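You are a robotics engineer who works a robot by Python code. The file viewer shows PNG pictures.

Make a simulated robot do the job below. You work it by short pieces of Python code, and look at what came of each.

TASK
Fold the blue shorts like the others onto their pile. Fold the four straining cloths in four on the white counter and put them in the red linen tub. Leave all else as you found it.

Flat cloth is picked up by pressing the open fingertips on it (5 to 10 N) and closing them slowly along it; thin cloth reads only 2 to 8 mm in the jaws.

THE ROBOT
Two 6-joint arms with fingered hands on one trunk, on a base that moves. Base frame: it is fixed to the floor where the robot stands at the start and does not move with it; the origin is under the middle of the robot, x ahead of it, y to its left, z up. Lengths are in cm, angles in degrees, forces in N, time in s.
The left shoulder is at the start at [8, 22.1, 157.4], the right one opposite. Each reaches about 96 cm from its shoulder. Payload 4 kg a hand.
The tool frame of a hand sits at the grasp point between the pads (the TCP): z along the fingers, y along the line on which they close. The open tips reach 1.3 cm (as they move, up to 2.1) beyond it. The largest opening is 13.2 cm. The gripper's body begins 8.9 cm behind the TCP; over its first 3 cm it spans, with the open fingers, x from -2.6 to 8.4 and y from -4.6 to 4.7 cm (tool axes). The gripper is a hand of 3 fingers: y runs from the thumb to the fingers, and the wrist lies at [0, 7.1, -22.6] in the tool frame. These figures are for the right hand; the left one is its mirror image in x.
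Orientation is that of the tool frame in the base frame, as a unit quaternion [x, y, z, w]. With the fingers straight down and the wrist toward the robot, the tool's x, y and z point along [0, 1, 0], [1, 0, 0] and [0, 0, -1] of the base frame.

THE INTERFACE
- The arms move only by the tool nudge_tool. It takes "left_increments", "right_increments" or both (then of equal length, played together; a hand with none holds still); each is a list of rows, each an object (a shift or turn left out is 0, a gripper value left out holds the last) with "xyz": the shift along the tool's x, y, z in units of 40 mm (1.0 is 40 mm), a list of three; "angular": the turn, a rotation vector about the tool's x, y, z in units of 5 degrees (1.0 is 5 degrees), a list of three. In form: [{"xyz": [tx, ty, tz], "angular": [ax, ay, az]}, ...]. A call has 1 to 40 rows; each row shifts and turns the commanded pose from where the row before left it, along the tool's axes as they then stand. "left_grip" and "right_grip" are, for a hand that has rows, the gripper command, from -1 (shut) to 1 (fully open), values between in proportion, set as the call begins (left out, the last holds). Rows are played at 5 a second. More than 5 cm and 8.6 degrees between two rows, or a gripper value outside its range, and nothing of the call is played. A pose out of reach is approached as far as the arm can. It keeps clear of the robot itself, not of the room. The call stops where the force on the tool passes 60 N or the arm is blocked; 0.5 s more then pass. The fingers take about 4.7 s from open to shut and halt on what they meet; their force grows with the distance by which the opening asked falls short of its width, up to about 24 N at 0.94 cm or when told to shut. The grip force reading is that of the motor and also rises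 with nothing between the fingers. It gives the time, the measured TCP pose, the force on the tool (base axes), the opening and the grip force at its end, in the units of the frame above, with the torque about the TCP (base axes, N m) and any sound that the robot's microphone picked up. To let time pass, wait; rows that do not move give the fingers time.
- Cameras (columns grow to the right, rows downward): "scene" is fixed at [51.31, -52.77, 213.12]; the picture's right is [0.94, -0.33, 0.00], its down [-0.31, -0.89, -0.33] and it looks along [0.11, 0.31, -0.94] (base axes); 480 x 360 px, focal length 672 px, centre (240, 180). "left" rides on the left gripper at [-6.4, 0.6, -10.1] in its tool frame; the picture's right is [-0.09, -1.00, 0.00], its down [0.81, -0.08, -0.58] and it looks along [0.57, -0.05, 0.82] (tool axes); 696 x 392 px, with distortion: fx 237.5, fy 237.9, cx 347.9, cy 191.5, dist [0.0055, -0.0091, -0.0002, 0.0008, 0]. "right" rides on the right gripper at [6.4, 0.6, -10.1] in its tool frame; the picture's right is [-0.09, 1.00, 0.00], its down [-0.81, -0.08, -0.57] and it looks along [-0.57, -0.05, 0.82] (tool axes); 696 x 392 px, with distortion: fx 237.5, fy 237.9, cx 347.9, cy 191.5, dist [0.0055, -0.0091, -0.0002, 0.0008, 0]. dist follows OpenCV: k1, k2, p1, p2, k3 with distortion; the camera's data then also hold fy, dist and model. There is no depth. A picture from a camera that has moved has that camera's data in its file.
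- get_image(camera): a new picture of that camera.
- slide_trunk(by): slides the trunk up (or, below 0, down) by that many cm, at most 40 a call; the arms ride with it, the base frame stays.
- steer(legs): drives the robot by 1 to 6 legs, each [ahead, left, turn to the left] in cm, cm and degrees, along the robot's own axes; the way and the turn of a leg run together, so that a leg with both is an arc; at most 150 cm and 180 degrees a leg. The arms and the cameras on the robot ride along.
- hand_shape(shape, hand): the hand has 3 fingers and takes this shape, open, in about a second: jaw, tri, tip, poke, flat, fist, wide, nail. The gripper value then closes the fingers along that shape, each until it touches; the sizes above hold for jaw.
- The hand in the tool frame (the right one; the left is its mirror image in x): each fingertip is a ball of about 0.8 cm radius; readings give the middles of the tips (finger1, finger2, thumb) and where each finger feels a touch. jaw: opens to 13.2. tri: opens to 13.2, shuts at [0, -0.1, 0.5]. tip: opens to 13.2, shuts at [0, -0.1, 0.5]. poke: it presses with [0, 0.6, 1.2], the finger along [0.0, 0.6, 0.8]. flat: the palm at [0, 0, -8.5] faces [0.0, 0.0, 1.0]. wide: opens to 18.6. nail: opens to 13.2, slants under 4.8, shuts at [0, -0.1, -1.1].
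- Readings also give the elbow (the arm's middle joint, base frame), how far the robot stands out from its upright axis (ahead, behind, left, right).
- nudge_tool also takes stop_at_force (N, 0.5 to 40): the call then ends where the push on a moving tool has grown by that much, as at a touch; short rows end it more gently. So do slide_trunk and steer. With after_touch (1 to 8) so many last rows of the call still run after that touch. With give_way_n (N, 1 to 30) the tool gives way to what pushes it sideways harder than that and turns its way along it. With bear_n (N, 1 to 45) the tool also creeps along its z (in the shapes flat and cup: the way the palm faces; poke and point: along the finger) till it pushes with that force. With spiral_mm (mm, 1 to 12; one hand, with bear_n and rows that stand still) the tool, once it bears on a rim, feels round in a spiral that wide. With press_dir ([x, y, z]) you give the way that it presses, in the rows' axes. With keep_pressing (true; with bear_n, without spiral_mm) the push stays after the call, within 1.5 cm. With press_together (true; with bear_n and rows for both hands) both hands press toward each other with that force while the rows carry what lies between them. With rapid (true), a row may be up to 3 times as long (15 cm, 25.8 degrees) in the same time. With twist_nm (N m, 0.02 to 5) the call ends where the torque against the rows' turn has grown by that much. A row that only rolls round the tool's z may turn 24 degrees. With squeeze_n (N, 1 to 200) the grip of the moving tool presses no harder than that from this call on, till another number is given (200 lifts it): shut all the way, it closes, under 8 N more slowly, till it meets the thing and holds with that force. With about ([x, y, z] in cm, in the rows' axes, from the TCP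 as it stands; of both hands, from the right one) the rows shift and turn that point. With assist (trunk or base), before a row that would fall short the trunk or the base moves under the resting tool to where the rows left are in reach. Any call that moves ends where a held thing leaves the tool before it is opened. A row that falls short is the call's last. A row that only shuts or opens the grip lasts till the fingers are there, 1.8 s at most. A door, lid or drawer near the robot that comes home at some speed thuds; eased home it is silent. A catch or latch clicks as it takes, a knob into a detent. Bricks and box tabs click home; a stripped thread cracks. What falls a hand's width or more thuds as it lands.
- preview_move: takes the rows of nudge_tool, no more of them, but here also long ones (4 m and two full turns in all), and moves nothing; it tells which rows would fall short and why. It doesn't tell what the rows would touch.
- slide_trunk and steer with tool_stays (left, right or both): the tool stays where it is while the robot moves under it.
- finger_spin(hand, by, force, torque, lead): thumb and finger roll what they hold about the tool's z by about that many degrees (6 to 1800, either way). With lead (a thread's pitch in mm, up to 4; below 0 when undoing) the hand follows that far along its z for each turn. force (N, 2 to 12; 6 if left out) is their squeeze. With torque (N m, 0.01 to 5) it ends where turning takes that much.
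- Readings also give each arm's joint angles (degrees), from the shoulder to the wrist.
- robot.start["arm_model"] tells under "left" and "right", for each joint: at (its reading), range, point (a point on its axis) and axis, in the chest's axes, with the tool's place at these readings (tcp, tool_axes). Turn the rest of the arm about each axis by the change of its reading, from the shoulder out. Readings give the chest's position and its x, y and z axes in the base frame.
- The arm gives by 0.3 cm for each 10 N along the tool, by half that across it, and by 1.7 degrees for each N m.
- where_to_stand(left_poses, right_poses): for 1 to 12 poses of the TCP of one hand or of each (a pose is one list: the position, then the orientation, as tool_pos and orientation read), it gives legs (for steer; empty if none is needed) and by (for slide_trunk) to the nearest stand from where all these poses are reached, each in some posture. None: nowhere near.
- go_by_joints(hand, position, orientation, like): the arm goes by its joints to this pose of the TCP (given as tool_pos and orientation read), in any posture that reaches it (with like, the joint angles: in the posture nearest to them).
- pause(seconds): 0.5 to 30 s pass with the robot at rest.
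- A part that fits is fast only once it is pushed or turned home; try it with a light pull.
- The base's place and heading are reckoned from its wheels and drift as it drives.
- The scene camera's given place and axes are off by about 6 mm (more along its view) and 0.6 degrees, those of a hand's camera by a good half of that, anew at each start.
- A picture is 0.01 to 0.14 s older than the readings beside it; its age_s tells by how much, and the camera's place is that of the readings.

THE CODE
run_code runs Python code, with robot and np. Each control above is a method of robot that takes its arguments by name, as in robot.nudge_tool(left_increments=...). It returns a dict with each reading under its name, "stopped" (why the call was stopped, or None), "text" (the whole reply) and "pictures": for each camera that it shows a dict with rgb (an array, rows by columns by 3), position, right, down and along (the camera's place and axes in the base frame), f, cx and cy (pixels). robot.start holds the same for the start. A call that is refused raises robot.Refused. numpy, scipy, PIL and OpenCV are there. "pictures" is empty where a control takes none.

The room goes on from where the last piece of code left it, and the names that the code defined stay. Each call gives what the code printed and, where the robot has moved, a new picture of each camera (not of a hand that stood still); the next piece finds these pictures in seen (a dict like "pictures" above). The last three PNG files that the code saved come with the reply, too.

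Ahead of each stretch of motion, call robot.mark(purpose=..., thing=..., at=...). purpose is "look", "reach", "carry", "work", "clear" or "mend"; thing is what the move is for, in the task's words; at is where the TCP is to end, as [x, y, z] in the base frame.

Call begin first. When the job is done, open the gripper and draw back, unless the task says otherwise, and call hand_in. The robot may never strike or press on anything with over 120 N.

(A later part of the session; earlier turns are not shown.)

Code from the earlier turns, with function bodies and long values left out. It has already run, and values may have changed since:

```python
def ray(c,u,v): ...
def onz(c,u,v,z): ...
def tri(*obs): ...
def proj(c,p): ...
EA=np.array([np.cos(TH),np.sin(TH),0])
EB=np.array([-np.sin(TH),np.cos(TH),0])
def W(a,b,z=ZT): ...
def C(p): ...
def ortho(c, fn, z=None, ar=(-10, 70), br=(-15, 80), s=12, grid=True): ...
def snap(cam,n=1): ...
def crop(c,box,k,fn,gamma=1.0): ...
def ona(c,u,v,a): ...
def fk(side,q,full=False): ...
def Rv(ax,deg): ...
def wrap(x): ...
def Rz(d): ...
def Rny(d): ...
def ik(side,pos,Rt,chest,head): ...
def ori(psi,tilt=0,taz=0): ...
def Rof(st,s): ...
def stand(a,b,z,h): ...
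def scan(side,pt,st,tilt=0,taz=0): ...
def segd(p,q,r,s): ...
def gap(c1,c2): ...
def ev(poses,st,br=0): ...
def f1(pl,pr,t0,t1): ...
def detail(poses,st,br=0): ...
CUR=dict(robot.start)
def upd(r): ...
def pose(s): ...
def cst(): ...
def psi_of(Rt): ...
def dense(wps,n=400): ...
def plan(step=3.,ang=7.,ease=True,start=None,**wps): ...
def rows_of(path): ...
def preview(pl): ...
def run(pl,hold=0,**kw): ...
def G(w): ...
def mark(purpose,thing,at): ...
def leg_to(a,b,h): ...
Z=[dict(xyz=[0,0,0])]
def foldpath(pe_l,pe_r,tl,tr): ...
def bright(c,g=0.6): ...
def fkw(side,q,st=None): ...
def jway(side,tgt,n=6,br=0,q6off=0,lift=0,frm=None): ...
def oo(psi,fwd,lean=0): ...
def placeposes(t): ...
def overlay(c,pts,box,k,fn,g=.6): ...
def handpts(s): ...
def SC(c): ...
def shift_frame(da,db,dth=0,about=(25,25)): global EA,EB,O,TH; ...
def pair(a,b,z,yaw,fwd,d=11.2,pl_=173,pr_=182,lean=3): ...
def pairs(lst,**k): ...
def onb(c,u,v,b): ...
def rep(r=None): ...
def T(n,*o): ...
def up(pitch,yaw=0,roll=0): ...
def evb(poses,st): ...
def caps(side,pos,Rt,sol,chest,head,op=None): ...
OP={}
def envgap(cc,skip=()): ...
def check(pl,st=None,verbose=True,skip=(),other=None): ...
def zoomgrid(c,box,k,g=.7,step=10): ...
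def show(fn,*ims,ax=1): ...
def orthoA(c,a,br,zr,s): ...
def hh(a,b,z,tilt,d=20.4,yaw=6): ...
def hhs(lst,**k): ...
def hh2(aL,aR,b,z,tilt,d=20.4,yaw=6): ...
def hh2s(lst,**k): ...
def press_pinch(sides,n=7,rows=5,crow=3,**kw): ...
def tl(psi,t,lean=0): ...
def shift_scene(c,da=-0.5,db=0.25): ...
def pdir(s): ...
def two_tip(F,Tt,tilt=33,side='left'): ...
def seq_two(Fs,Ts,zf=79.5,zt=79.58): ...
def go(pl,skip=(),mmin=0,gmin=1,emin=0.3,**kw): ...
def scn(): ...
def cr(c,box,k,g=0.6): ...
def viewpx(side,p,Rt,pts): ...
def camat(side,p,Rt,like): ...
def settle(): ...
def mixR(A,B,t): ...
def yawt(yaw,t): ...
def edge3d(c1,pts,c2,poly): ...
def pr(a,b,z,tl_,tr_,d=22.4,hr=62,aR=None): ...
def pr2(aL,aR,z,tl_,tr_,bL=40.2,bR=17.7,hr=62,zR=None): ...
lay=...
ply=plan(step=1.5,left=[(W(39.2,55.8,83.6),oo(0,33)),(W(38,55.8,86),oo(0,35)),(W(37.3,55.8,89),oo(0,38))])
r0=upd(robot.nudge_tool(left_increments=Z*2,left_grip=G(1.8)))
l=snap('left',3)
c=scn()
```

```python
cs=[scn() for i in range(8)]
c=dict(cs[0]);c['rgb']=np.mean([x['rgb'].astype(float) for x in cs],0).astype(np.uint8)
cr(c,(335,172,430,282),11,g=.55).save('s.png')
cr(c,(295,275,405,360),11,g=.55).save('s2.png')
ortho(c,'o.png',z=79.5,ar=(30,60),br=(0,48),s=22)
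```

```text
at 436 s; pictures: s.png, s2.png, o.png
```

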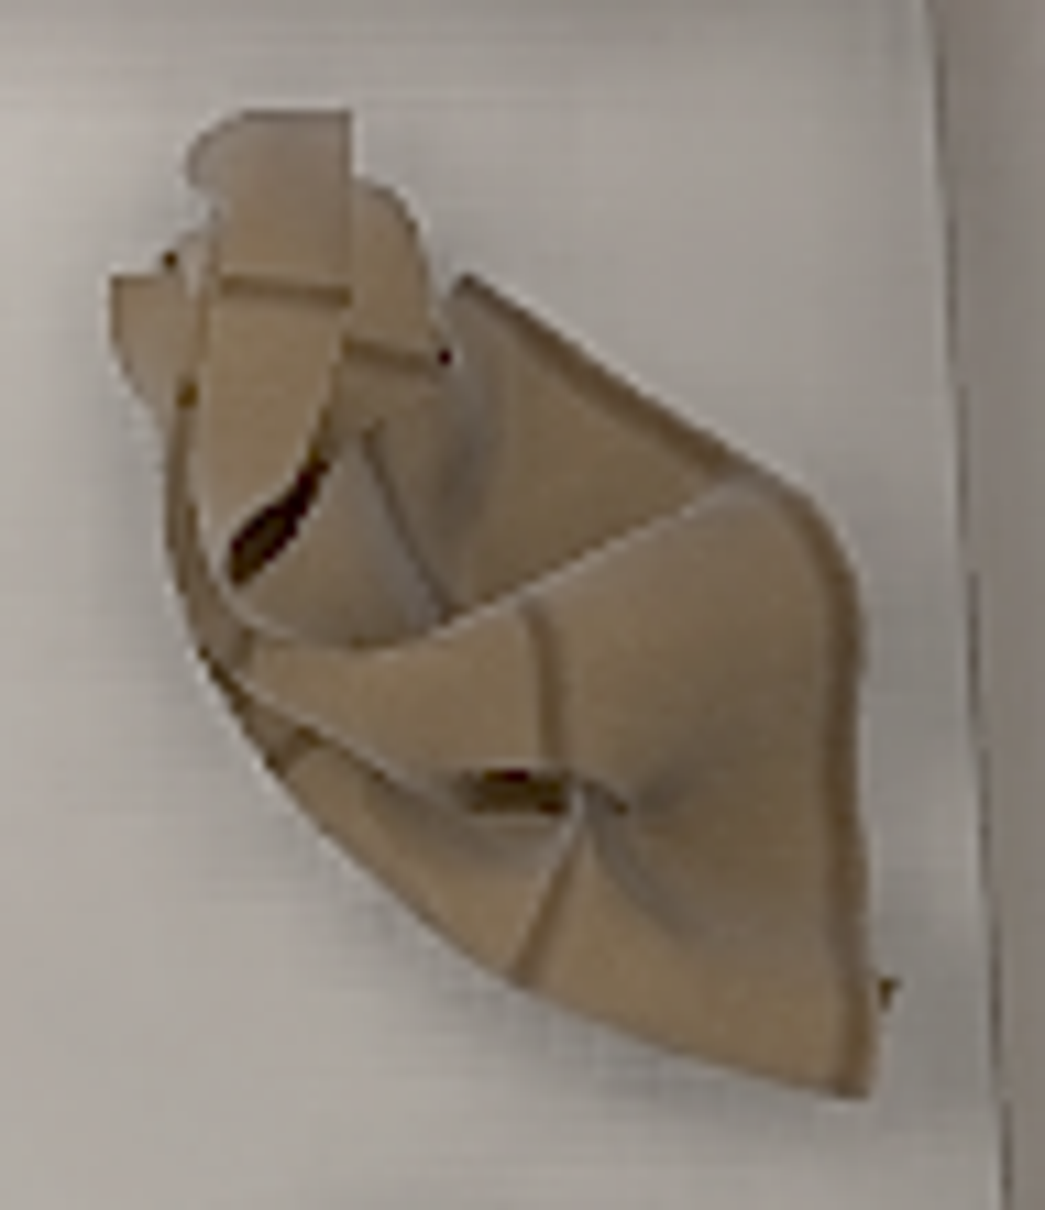

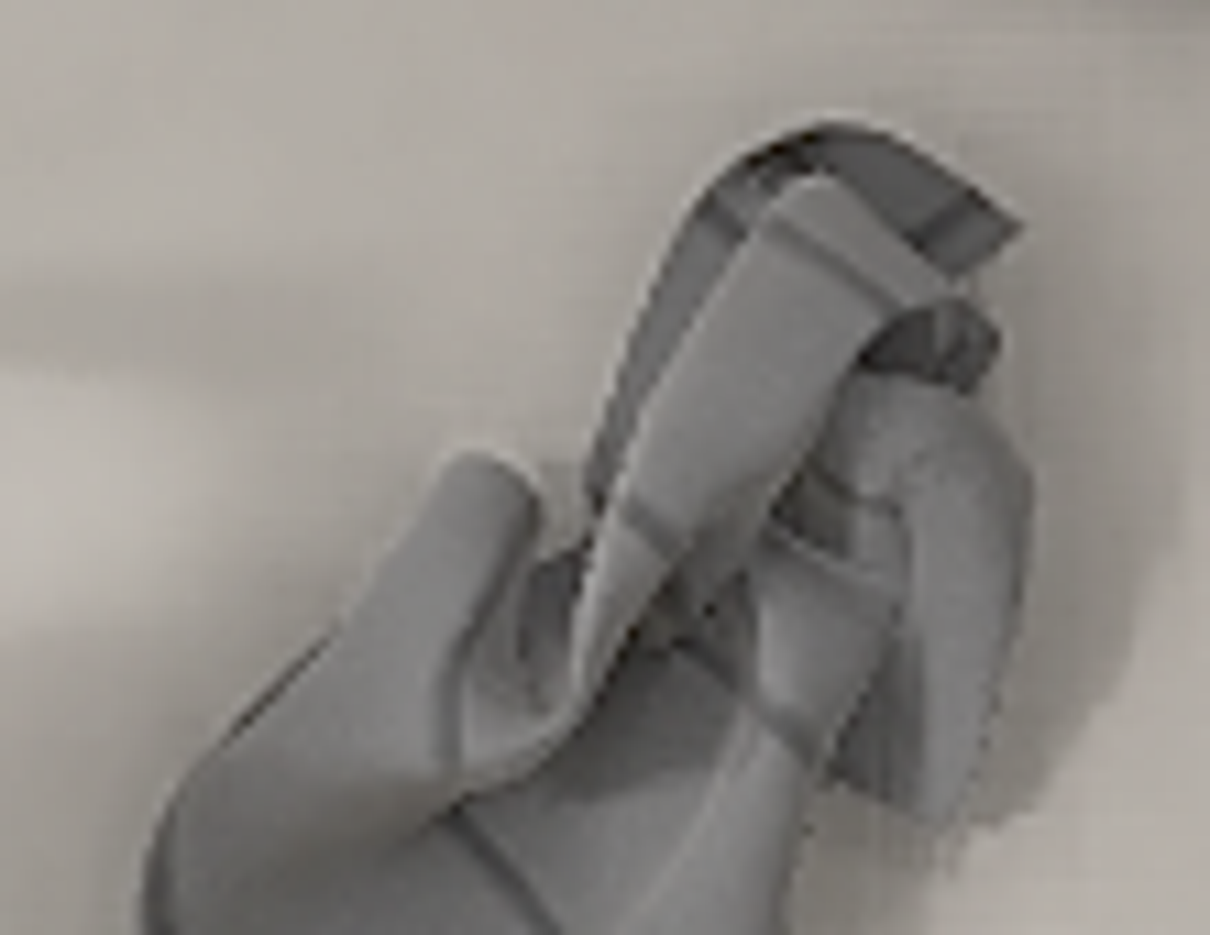

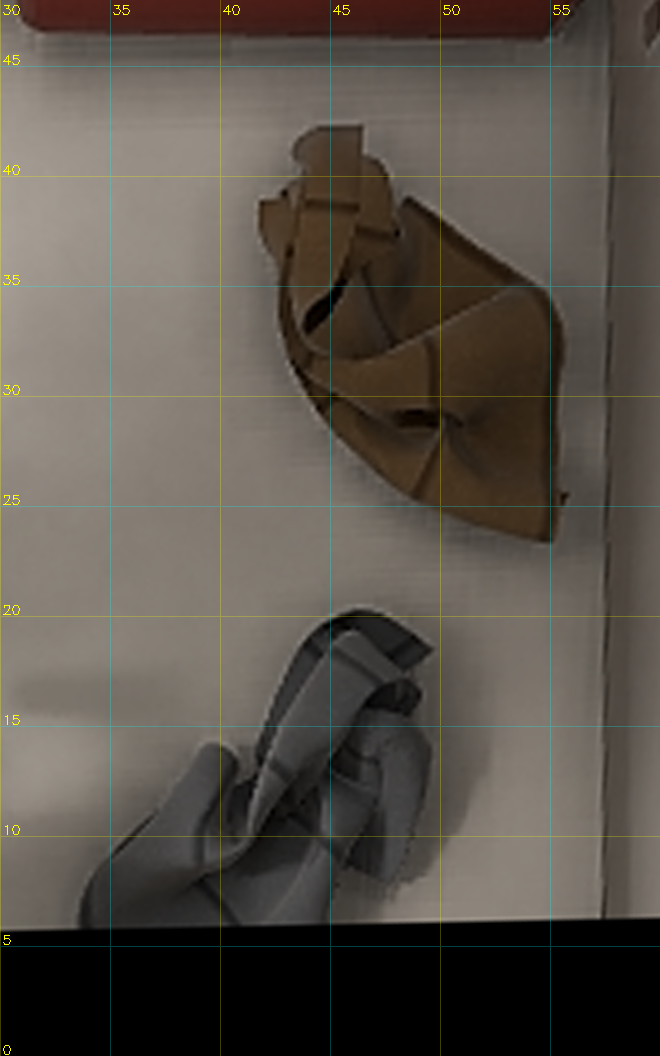

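```python
OP['left']=2.6
Rb=oo(112,24,0)
ply=plan(left=[(W(39,50,92),mixR(pose('left')[1],Rb,.3)),(W(43.5,42.5,91.5),mixR(pose('left')[1],Rb,.72)),(W(46.5,38.3,86.5),Rb)])
check(plan(start={'left':ply['left'][-1]},left=[(W(49,37.8,79.8),Rb)]),skip=('brown','table'))
for t in (35,45):
  for psi in (-60,-75):
    check(plan(right=[(W(45,20,88),oo(psi,t)),(W(54,24,81),oo(psi,t))]),skip=('brown','table','grey','grey2'))
mark('reach','brown straining cloth',W(49,37.8,79.8))
go(ply,left_grip=G(2.6),mmin=2)
l=snap('left',4)
cr(l,(200,20,600,260),3,g=.55).save('l.png')
ortho(l,'o.png',z=79.5,ar=(36,60),br=(16,48),s=30)
```

```text
rows 4 margin {'left': (9.4, 3, 'j3')} jump {'left': 16} gap (24.5, 2) unreach [('l', 4)] 
   env {'left': (3.1, 'tubR', 6, 3)} qend {'left': [-12, 48, 0, 24, 52, -37, 83]}
rows 17 margin {'right': (23.3, 7, 'j5')} jump {'right': 14} gap (22.6, 14) unreach [('r', 15), ('r', 16), ('r', 17)] 
   env {'right': (6.1, 'wall', 5, 14)} qend {'right': [-2, 44, 0, 41, 35, -74, 45]}
rows 16 margin {'right': (3.8, 14, 'j3')} jump {'right': 25} gap (22.6, 13) unreach [('r', 15), ('r', 16)] 
   env {'right': (4.1, 'wall', 5, 14)} qend {'right': [-2, 53, 0, 19, 46, -57, 44]}
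rows 18 margin {'right': (20.2, 16, 'j3')} jump {'right': 16} gap (22.2, 15) unreach [('r', 17), ('r', 18)] 
   env {'right': (4.2, 'wall', 5, 16)} qend {'right': [-3, 43, 0, 35, 38, -61, 35]}
rows 16 margin {'right': (23.9, 14, 'j3')} jump {'right': 15} gap (22.2, 13) unreach [('r', 15), ('r', 16)] 
   env {'right': (4.3, 'wall', 5, 14)} qend {'right': [-3, 40, 0, 39, 47, -55, 42]}
rows 18 margin {'left': (3.5, 3, 'j5')} jump {'left': 8} gap (24.7, 18) unreach [] 
   env {'left': (0.4, 'brown', 5, 18)} qend {'left': [-12, 36, 0, 55, 38, -51, 102]}
l C [46.45 38.25 86.47] psi 110 z [ 0.41 -0.   -0.91] F [-1.3  0.9 -0.1] w 2.65 gf 0.0 q [-11.8, 35.1, 0.0, 57.4, 37.3, -51.9, 102.6]
r C [24.6  14.   83.15] psi -118 z [ 0.34  0.63 -0.7 ] F [ 0.6  0.6 -2.2] w 1.64 gf 0.1 q [24.8, 5.9, 0.0, 80.2, 86.1, -86.5, 85.9]
t 440.3 chest [-30.81  34.98 137.01] head 0.1
at 440 s; pictures: scene, left, l.png, o.png
```

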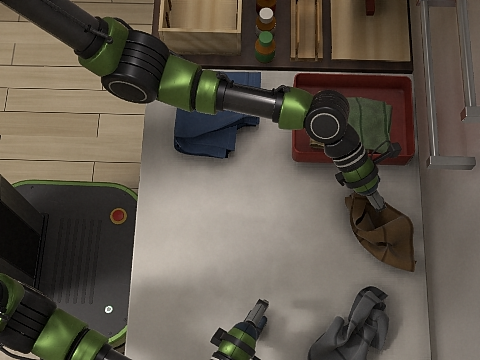

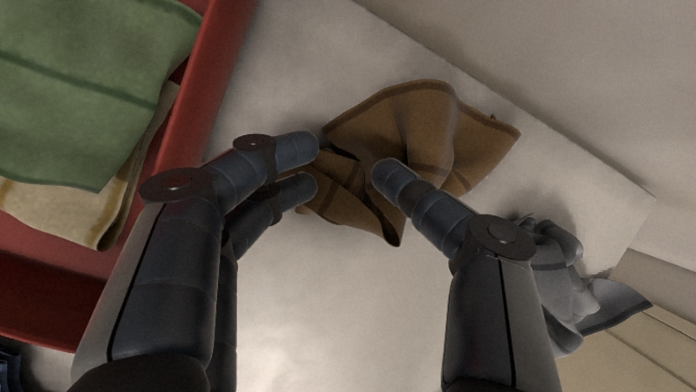

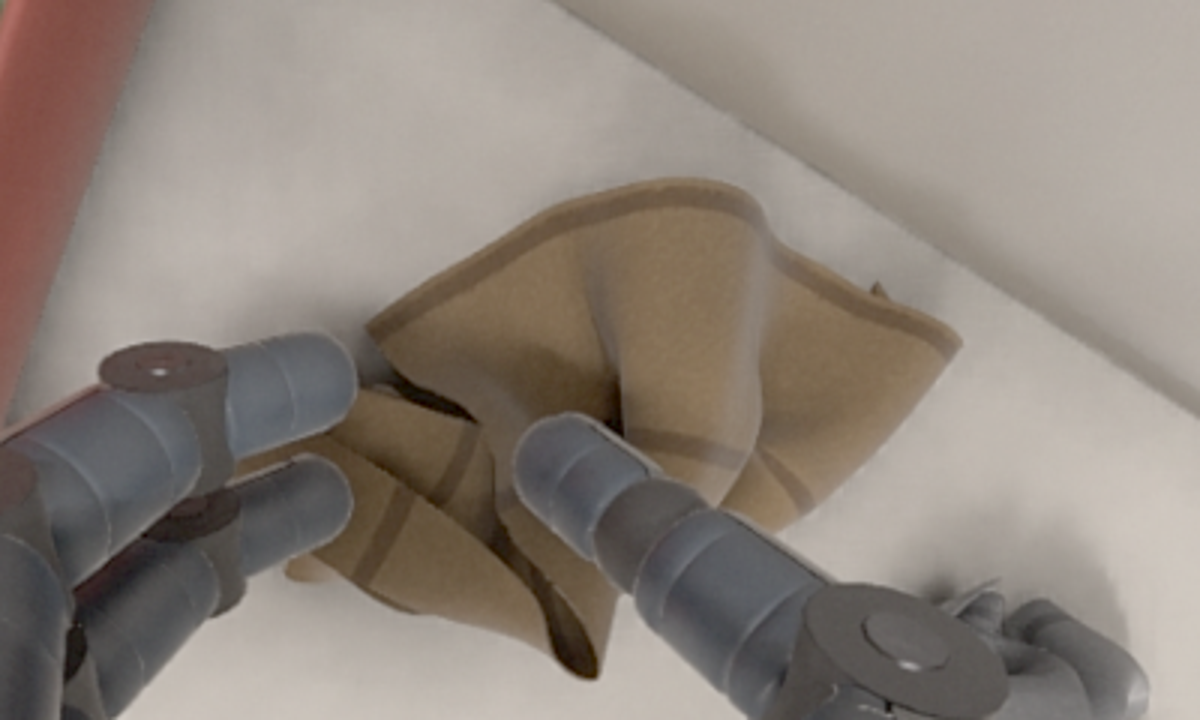

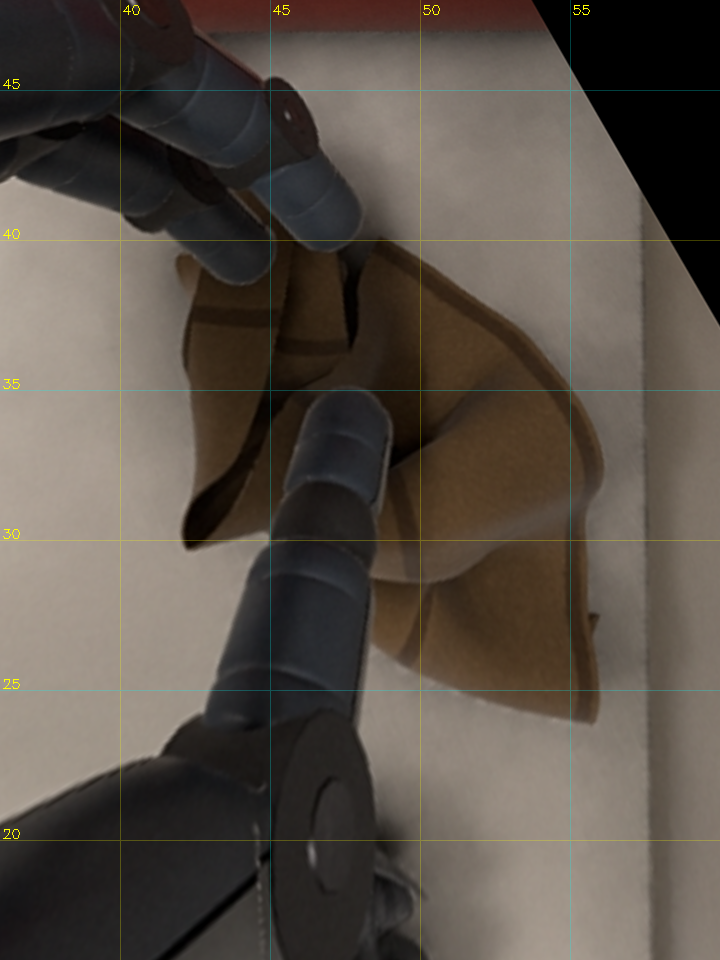

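```python
h=.5
T('left end',(l,322-h,129.3-h),(c,377.5-h,197-h))
T('right end',(l,520-h,135-h),(c,413.9-h,271.7-h))
T('tip',(l,492.3-h,114.3-h),(c,416.8-h,261.5-h))
hem=[(377.5,197),(403,213.5),(410,219),(413,226),(413.2,240),(414,258),(415,266),(414,271.5)]
pts=edge3d(l,[(200+x/3-h,20+y/3-h) for x,y in [(366,328),(450,270),(540,213),(620,188),(690,178),(745,190),(775,238),(850,283),(930,315),(960,340)]],c,[(x-h,y-h) for x,y in hem])
for x in pts: print(x)
print(sum(np.linalg.norm(a[0]-b[0]) for a,b in zip(pts,pts[1:])))
cr(l,(290,90,400,190),10,g=.5).save('l.png')
cr(l,(440,85,550,200),10,g=.5).save('l2.png')
r=snap('right',3);cr(r,(120,0,260,100),8,g=.5).save('r.png')
```

```text
left end [48.91 39.87 77.16] [0.14, 0.14]
right end [55.56 23.57 79.03] [0.31, 0.31]
tip [56.6  26.01 77.48] [0.22, 0.22]
(array([48.9 , 39.87, 77.16]), 0.14)
(array([51.28, 38.38, 76.97]), 0.01)
(array([53.86, 36.65, 76.89]), 0.0)
(array([57.46, 33.23, 71.82]), 0.0)
(array([56.03, 33.46, 78.24]), 0.18)
(array([55.45, 32.88, 80.51]), 0.21)
(array([53.67, 33.39, 83.81]), 0.01)
(array([52.67, 32.99, 86.22]), 0.0)
(array([54.6 , 27.98, 82.51]), 0.0)
(array([54.68, 26.42, 82.05]), 0.0)
36.590289609424275
at 440 s; pictures: l.png, l2.png, r.png
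```

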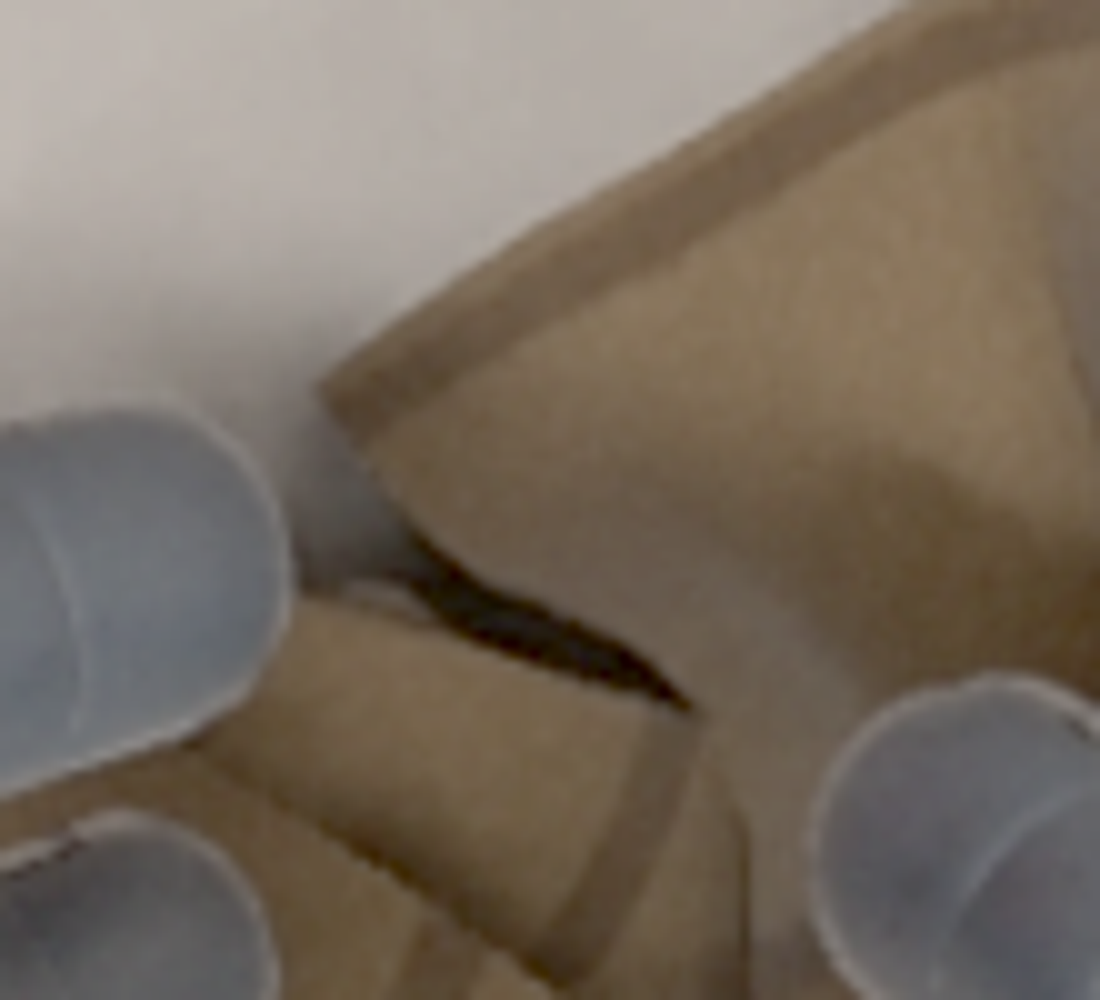

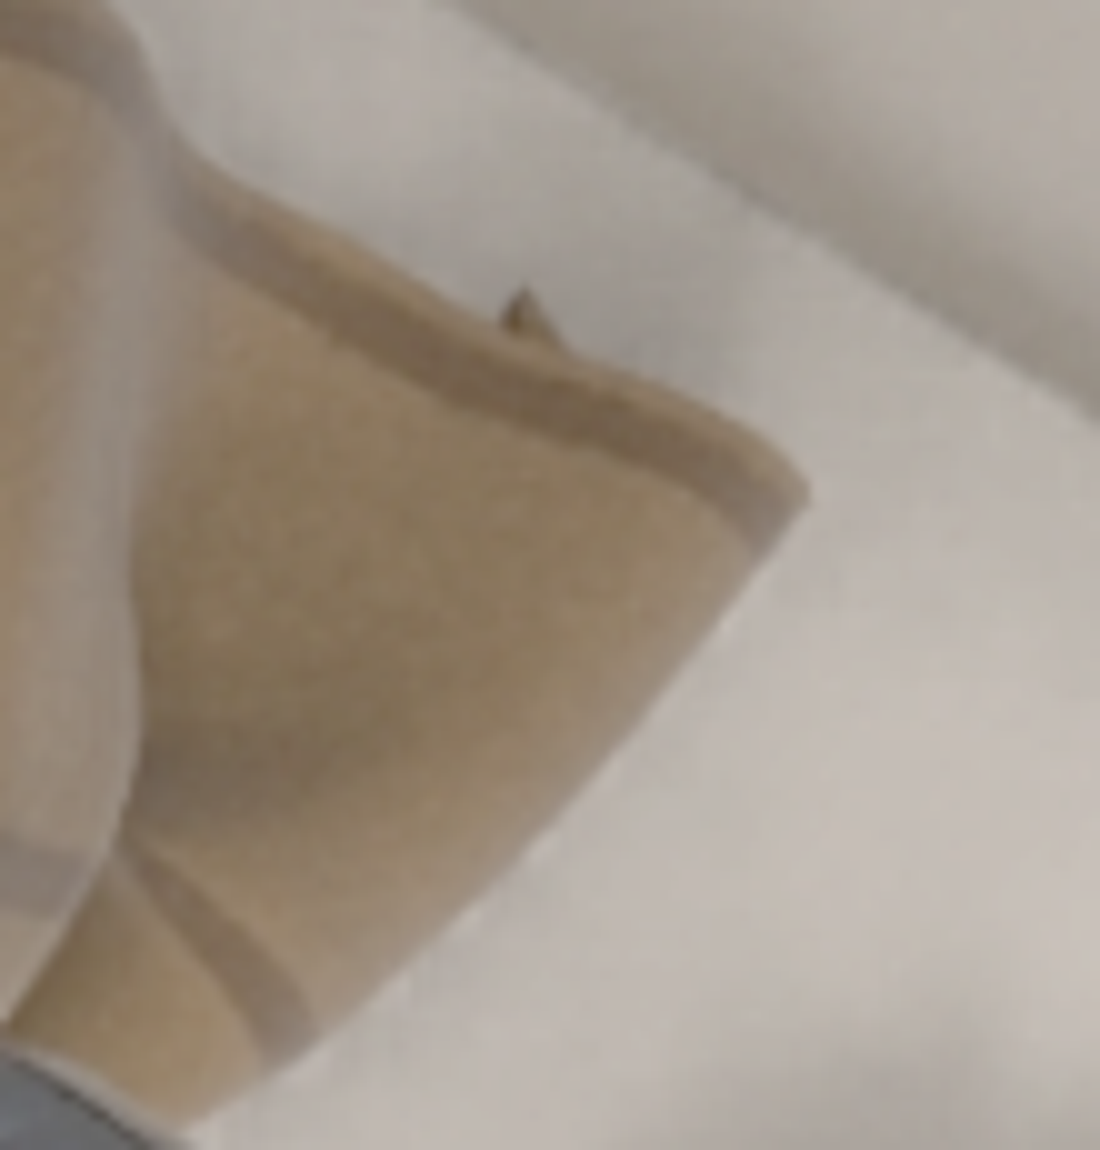

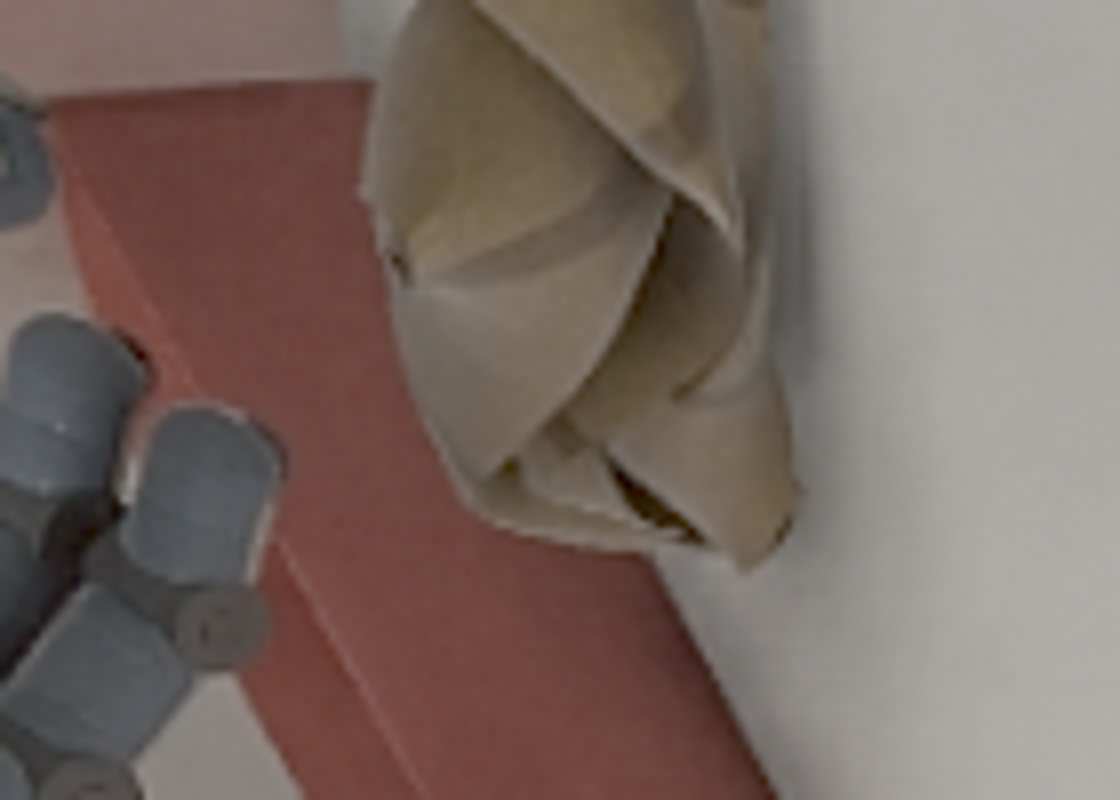

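```python
for uv in [(321.3,128),(331,142.5),(359.5,161),(319.5,149),(350,109)]: print(uv,C(onz(l,*uv,78.4)),C(onz(l,*uv,80.5)))
print(C(onz(c,377,196.5,78.4)))
for t in (26,32,38,44):
    (Pp,Rp),w=two_tip(W(48.6,40.8,79.0),W(49.6,37.5,79.05),tilt=t)
    so=ik('left',Pp,Rp,*cst())
    print(t,C(Pp),round(w,2),np.round([Rp[:,2]@EA,Rp[:,2]@EB,Rp[2,2]],2),[np.round(x[0]).astype(int).tolist() for x in so][:1], envgap(caps('left',Pp,Rp,so[0],*cst(),op=w),('brown','table')) if so else None)
```

```text
(321.3, 128) [48.76 40.04 78.4 ] [48.63 40.17 80.5 ]
(331, 142.5) [48.05 38.87 78.4 ] [48.   39.13 80.5 ]
(359.5, 161) [47.66 36.04 78.4 ] [47.66 36.6  80.5 ]
(319.5, 149) [47.19 39.51 78.4 ] [47.23 39.7  80.5 ]
(350, 109) [51.08 38.55 78.4 ] [50.71 38.84 80.5 ]
[48.78 39.42 78.4 ]
26 [49.47 39.04 79.71] 1.58 [ 0.39  0.12 -0.91] [] None
32 [49.4  39.02 79.73] 1.58 [ 0.48  0.15 -0.87] [] None
38 [49.33 39.   79.76] 1.58 [ 0.56  0.17 -0.81] [] None
44 [49.26 38.98 79.77] 1.58 [ 0.63  0.2  -0.75] [[-15, 45, 0, 24, 35, -35, 65]] (3.1, 'tubR', 4)
at 440 s; pictures: none, as the robot has not moved
```

```python
(Pp,Rp),w=two_tip(W(48.6,40.85,79.0),W(49.75,37.2,79.05),tilt=32);print(C(Pp),w)
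OP['left']=w
ply=plan(step=1.5,left=[(Pp+np.array([0,0,7.2]),Rp)])
mark('reach','brown straining cloth',Pp)
if go(ply,left_grip=G(w),skip=('brown',),mmin=3):
    r0=upd(robot.slide_trunk(by=-6.2,tool_stays='right'));rep(r0)
l=snap('left',4)
cr(l,(250,70,470,240),6,g=.5).save('l.png')
P,Rn=pose('left');print([C(P+Rn@np.array(v)) for v in CUR['left_fingertips']])
```

```text
[49.48 38.92 79.74] 1.9775473808070352
rows 6 margin {'left': (23.9, 6, 'j3')} jump {'left': 4} gap (24.7, 0) unreach [] 
   env {'left': (4.1, 'rail1', 3, 6)} qend {'left': [-14, 46, 0, 39, 30, -56, 82]}
l C [49.52 38.86 86.98] psi 92 z [ 0.48  0.16 -0.86] F [-2.   1.3 -0.3] w 1.87 gf 0.2 q [-13.4, 44.8, 0.0, 42.7, 28.9, -58.1, 83.5]
r C [24.6  14.   83.15] psi -118 z [ 0.34  0.63 -0.7 ] F [ 0.5  0.6 -2.2] w 1.64 gf 0.0 q [24.8, 5.8, 0.0, 80.2, 86.1, -86.5, 85.9]
t 442.1 chest [-30.8   34.97 137.01] head 0.1
l C [49.54 38.91 80.78] psi 92 z [ 0.48  0.16 -0.86] F [-2.   1.5  0. ] w 1.87 gf 0.0 q [-13.3, 45.0, 0.0, 42.5, 28.9, -58.1, 83.4]
r C [24.58 13.96 83.22] psi -118 z [ 0.34  0.63 -0.7 ] F [ 0.4  0.3 -1.5] w 1.64 gf 0.0 q [24.8, 5.0, 0.0, 91.8, 85.5, -87.3, 96.6]
t 443.8 chest [-30.82  34.96 130.83] head 0.1
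[array([50.76, 40.77, 81.18]), array([48.71, 40.73, 80.02]), array([49.75, 37.1 , 80.14])]
at 444 s; pictures: scene, left, l.png
```

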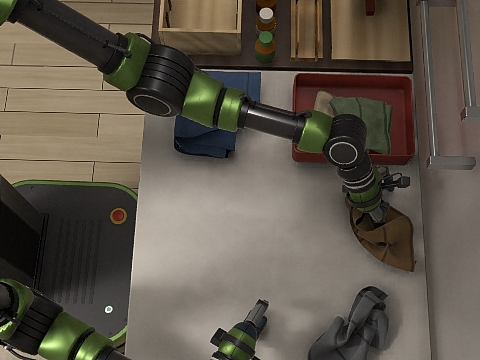

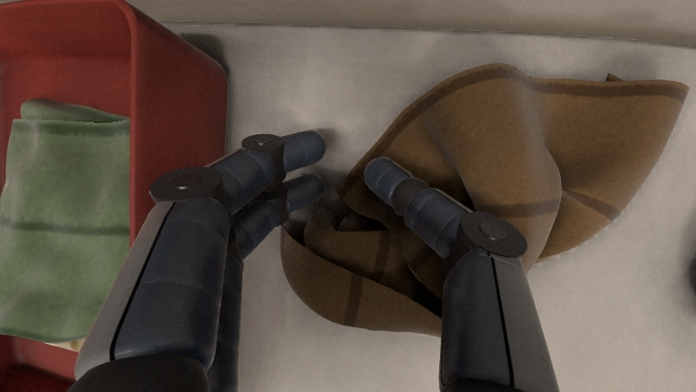

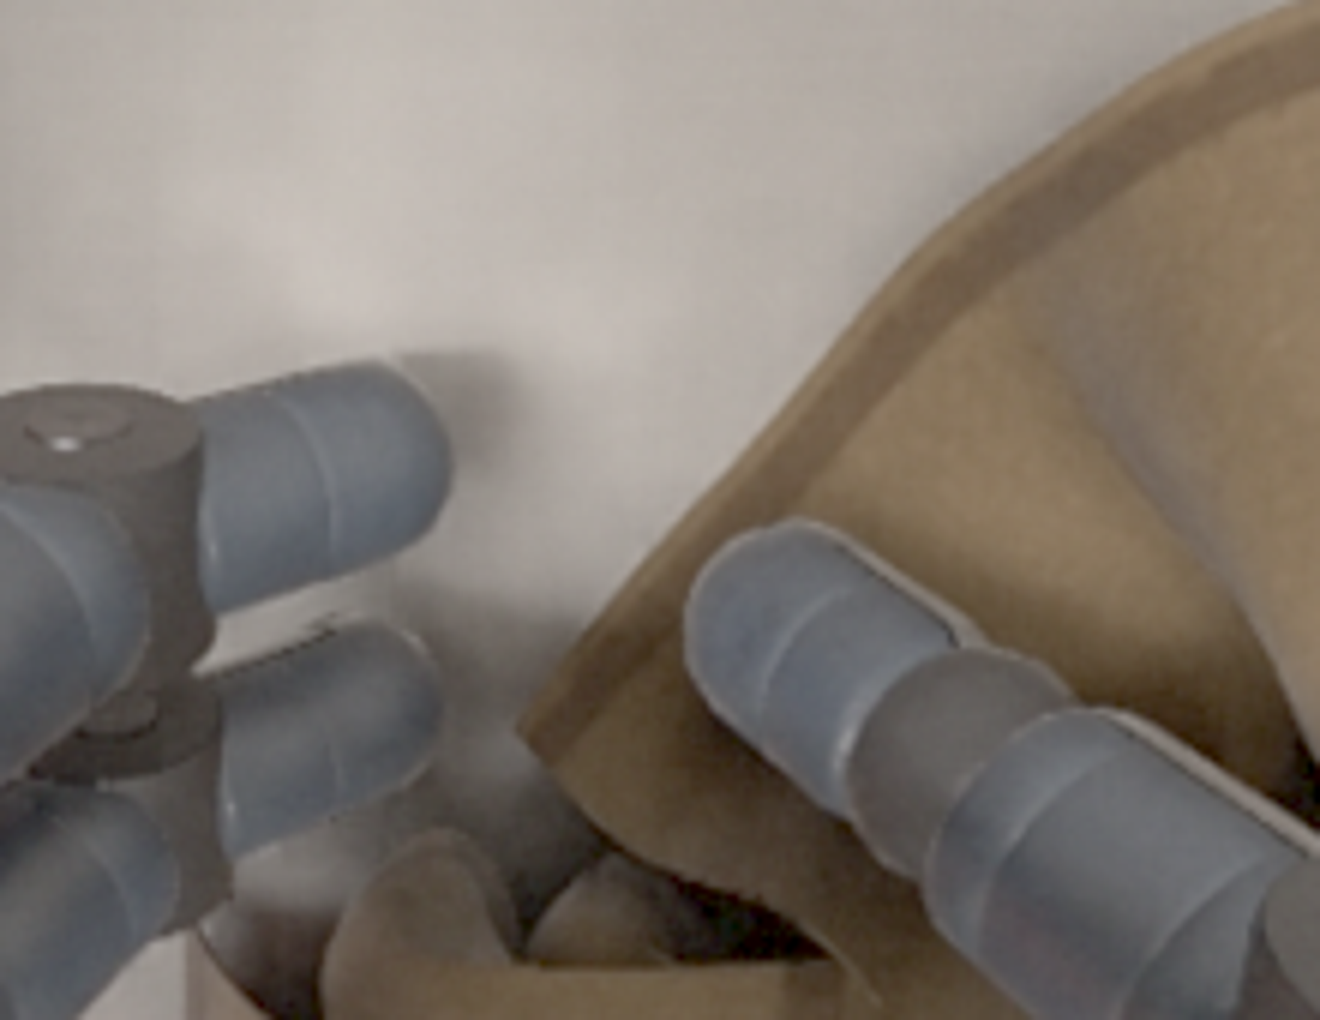

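```python
print([C(onz(l,335.8,190.3,z)) for z in (78.4,79,80)])
pd=pdir('left')
r0=upd(robot.nudge_tool(left_increments=Z*5,bear_n=6,press_dir=pd));rep(r0)
r0=upd(robot.nudge_tool(left_increments=Z*2,bear_n=6,press_dir=pd,left_grip=-1,squeeze_n=14));rep(r0)
print(CUR['left_fingertips'])
OP['left']=0.3
P,Rn=pose('left')
mark('work','brown straining cloth',W(33,32,113))
ply=plan(step=2,left=[(W(49,38.9,83),Rn),(W(47.5,38.5,86.5),Rn)])
go(ply,skip=('brown','table'))
l=snap('left',3)
cr(l,(250,70,470,240),6,g=.5).save('l.png')
```

```text
[array([48.76, 39.91, 78.4 ]), array([48.83, 39.81, 79.  ]), array([48.95, 39.65, 80.  ])]
!! left_touch: [-, -, [0.53, -1.92, 1.44]]
l C [49.5  38.81 79.79] psi 92 z [ 0.48  0.15 -0.87] F [-3.   0.7  4.8] w 1.91 gf 0.1 q [-13.3, 45.6, 0.0, 39.4, 29.9, -56.0, 81.9]
r C [24.52 13.99 83.22] psi -118 z [ 0.34  0.63 -0.7 ] F [ 0.3  0.2 -1.3] w 1.64 gf 0.0 q [24.8, 5.0, 0.0, 91.7, 85.5, -87.2, 96.5]
t 445.2 chest [-30.92  34.96 130.84] head 0.1
!! left_touch: [-, [1.63, 0.68, 1.58], -]
l C [49.58 39.04 80.04] psi 92 z [ 0.48  0.16 -0.86] F [-2.4  5.   8.3] w 0.0 gf 12.4 q [-13.3, 45.9, 0.0, 39.3, 29.2, -56.2, 82.1]
r C [24.52 14.04 83.24] psi -118 z [ 0.34  0.63 -0.7 ] F [ 0.4  0.1 -1.2] w 1.64 gf 0.0 q [24.8, 5.0, 0.0, 91.5, 85.5, -87.2, 96.5]
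t 447.1 chest [-31.01  35.02 130.84] head 0.1
[[-1.18, 0.43, 0.76], [1.27, 0.82, 0.71], [-0.02, -0.38, 0.54]]
rows 5 margin {'left': (23.6, 1, 'j3')} jump {'left': 6} gap (23.2, 5) unreach [] 
   env {'left': (3.3, 'tubR', 4, 1)} qend {'left': [-15, 41, 0, 58, 25, -68, 90]}
l C [47.42 38.38 86.05] psi 92 z [ 0.48  0.16 -0.86] F [-1.9  1.3 -0.1] w 0.0 gf 3.3 q [-14.3, 39.8, 0.0, 60.7, 25.5, -69.3, 90.9]
r C [24.58 14.   83.18] psi -118 z [ 0.34  0.63 -0.7 ] F [ 0.6  0.4 -1.1] w 1.64 gf 0.0 q [24.8, 5.0, 0.0, 91.7, 85.5, -87.2, 96.5]
t 448.9 chest [-30.82  34.97 130.83] head 0.1
at 450 s; pictures: scene, left, l.png
```

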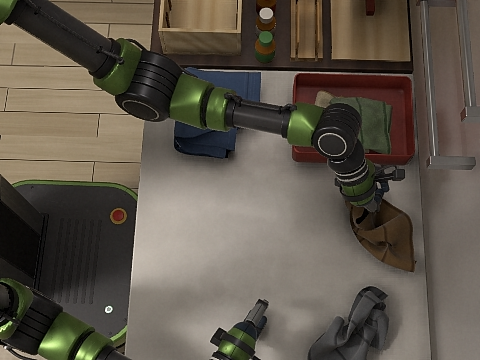

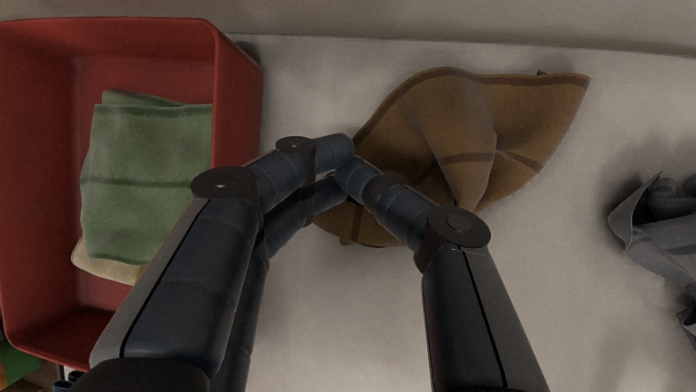

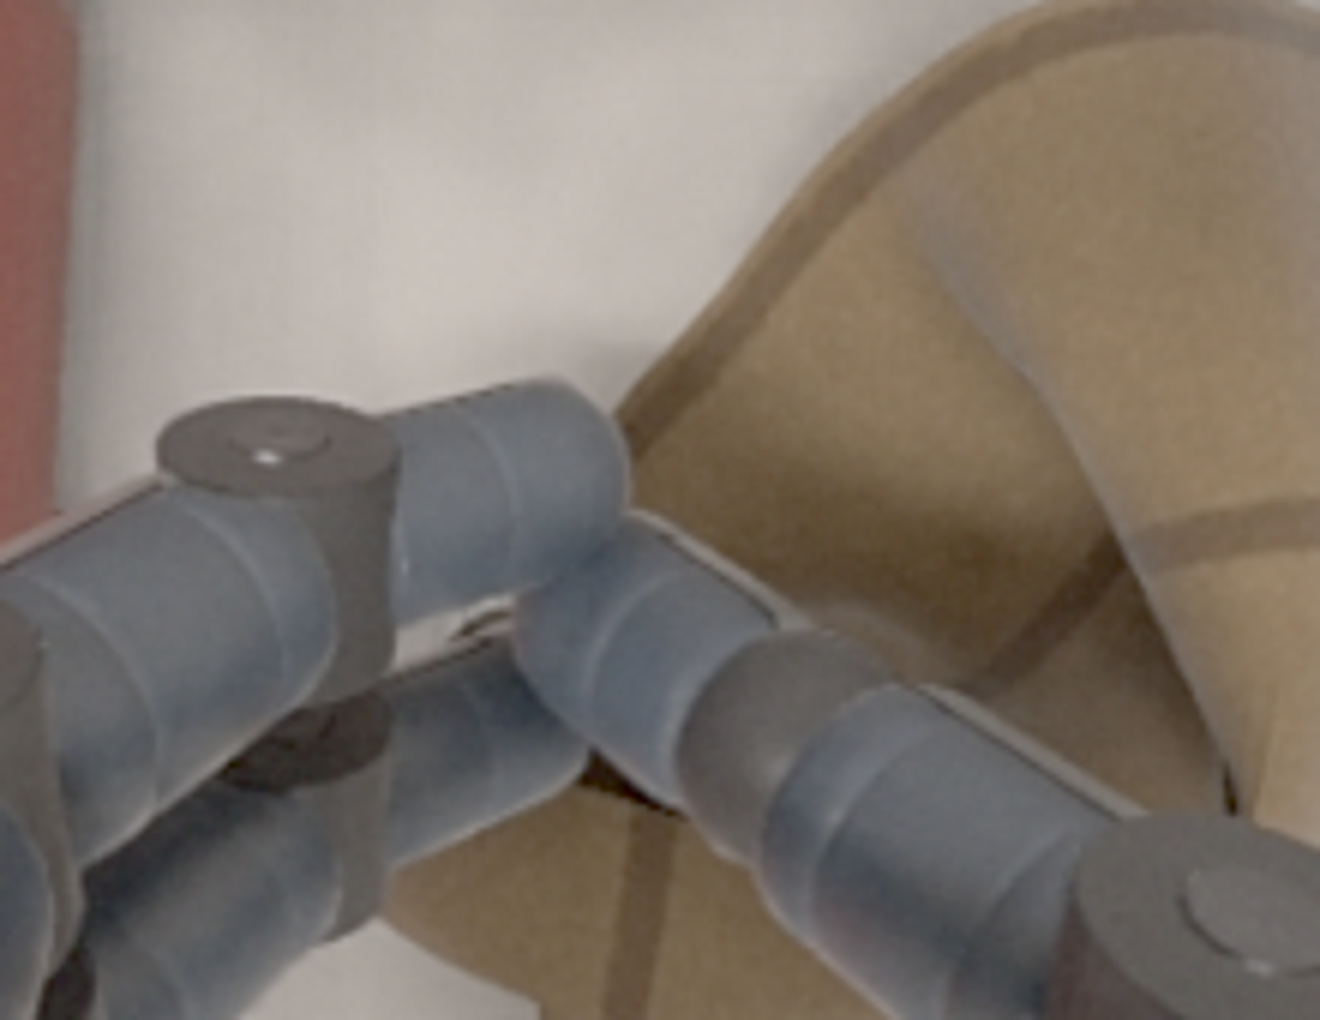

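```python
c=scn()
cr(c,(335,172,430,282),9,g=.55).save('s.png')
ch,hd=cst()
for dz in (0,-4,-8,-12):
    out=[]
    for t in (0,8,14,20):
        for psi in (100,115):
            Rt=oo(psi,t);Pp=W(49.4,37.8,79.5);stt=(ch+np.array([0,0,dz]),hd)
            so=ik('left',Pp,Rt,*stt)
            if so: out.append((t,psi,int(so[0][0][3]),envgap(caps('left',Pp,Rt,so[0],*stt,op=3),('brown','table'))[:2]))
    print(dz,out)
print(robot.start.keys())
```

```text
0 [(20, 100, 19, (3.0, 'tubR')), (20, 115, 33, (3.1, 'tubR'))]
-4 [(14, 100, 15, (2.7, 'wall')), (14, 115, 34, (3.1, 'tubR')), (20, 100, 37, (3.0, 'tubR')), (20, 115, 44, (3.1, 'tubR'))]
-8 [(8, 115, 29, (2.2, 'wall')), (14, 100, 34, (2.7, 'wall')), (14, 115, 43, (3.1, 'tubR')), (20, 100, 46, (3.0, 'tubR')), (20, 115, 52, (3.1, 'tubR'))]
-12 [(8, 100, 24, (1.5, 'wall')), (8, 115, 38, (2.2, 'wall')), (14, 100, 42, (2.7, 'wall')), (14, 115, 49, (3.1, 'tubR')), (20, 100, 52, (3.0, 'tubR')), (20, 115, 57, (3.1, 'tubR'))]
dict_keys(['stopped', 'text', 't', 'left_tool_pos', 'left_orientation', 'left_ft_force', 'left_moment', 'left_grip_width', 'left_gripper_force', 'left_shape', 'left_fingertips', 'left_joint angles', 'left_elbow', 'right_tool_pos', 'right_orientation', 'right_ft_force', 'right_moment', 'right_grip_width', 'right_gripper_force', 'right_shape', 'right_fingertips', 'right_joint angles', 'right_elbow', 'trunk travel left (down, up)', 'robot x, y, heading', 'stands out', 'chest position', 'chest axes', 'pictures', 'arm_model'])
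at 452 s; pictures: s.png
```

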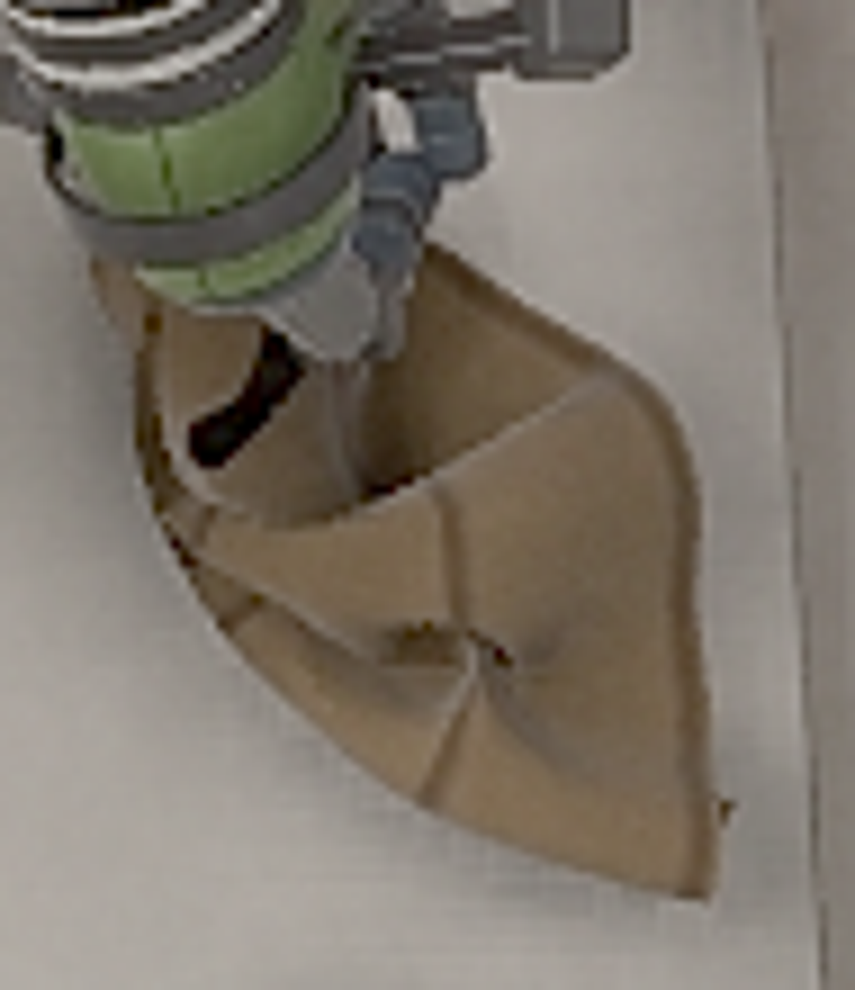

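```python
(Pp,Rp),w=two_tip(W(48.95,39.7,79.05),W(50.35,35.5,79.05),tilt=13);print(C(Pp),w)
OP['left']=w
ply=plan(step=1.5,left=[(Pp+np.array([0,0,9.6]),Rp)])
mark('mend','brown straining cloth',Pp)
go(ply,left_grip=G(w),skip=('brown',),mmin=3)
l=snap('left',4)
cr(l,(250,40,470,210),6,g=.5).save('l.png')
ortho(l,'o.png',z=78.4,ar=(42,58),br=(28,46),s=50)
```

```text
[50.15 37.58 79.65] 2.605772550313271
rows 5 margin {'left': (7.1, 4, 'j3')} jump {'left': 16} gap (23.0, 0) unreach [('l', 5)] 
   env {'left': (1.6, 'rail1', 2, 4)} qend {'left': [-12, 63, 0, 22, 34, -67, 91]}
NOT RUN
at 452 s; pictures: l.png, o.png
```

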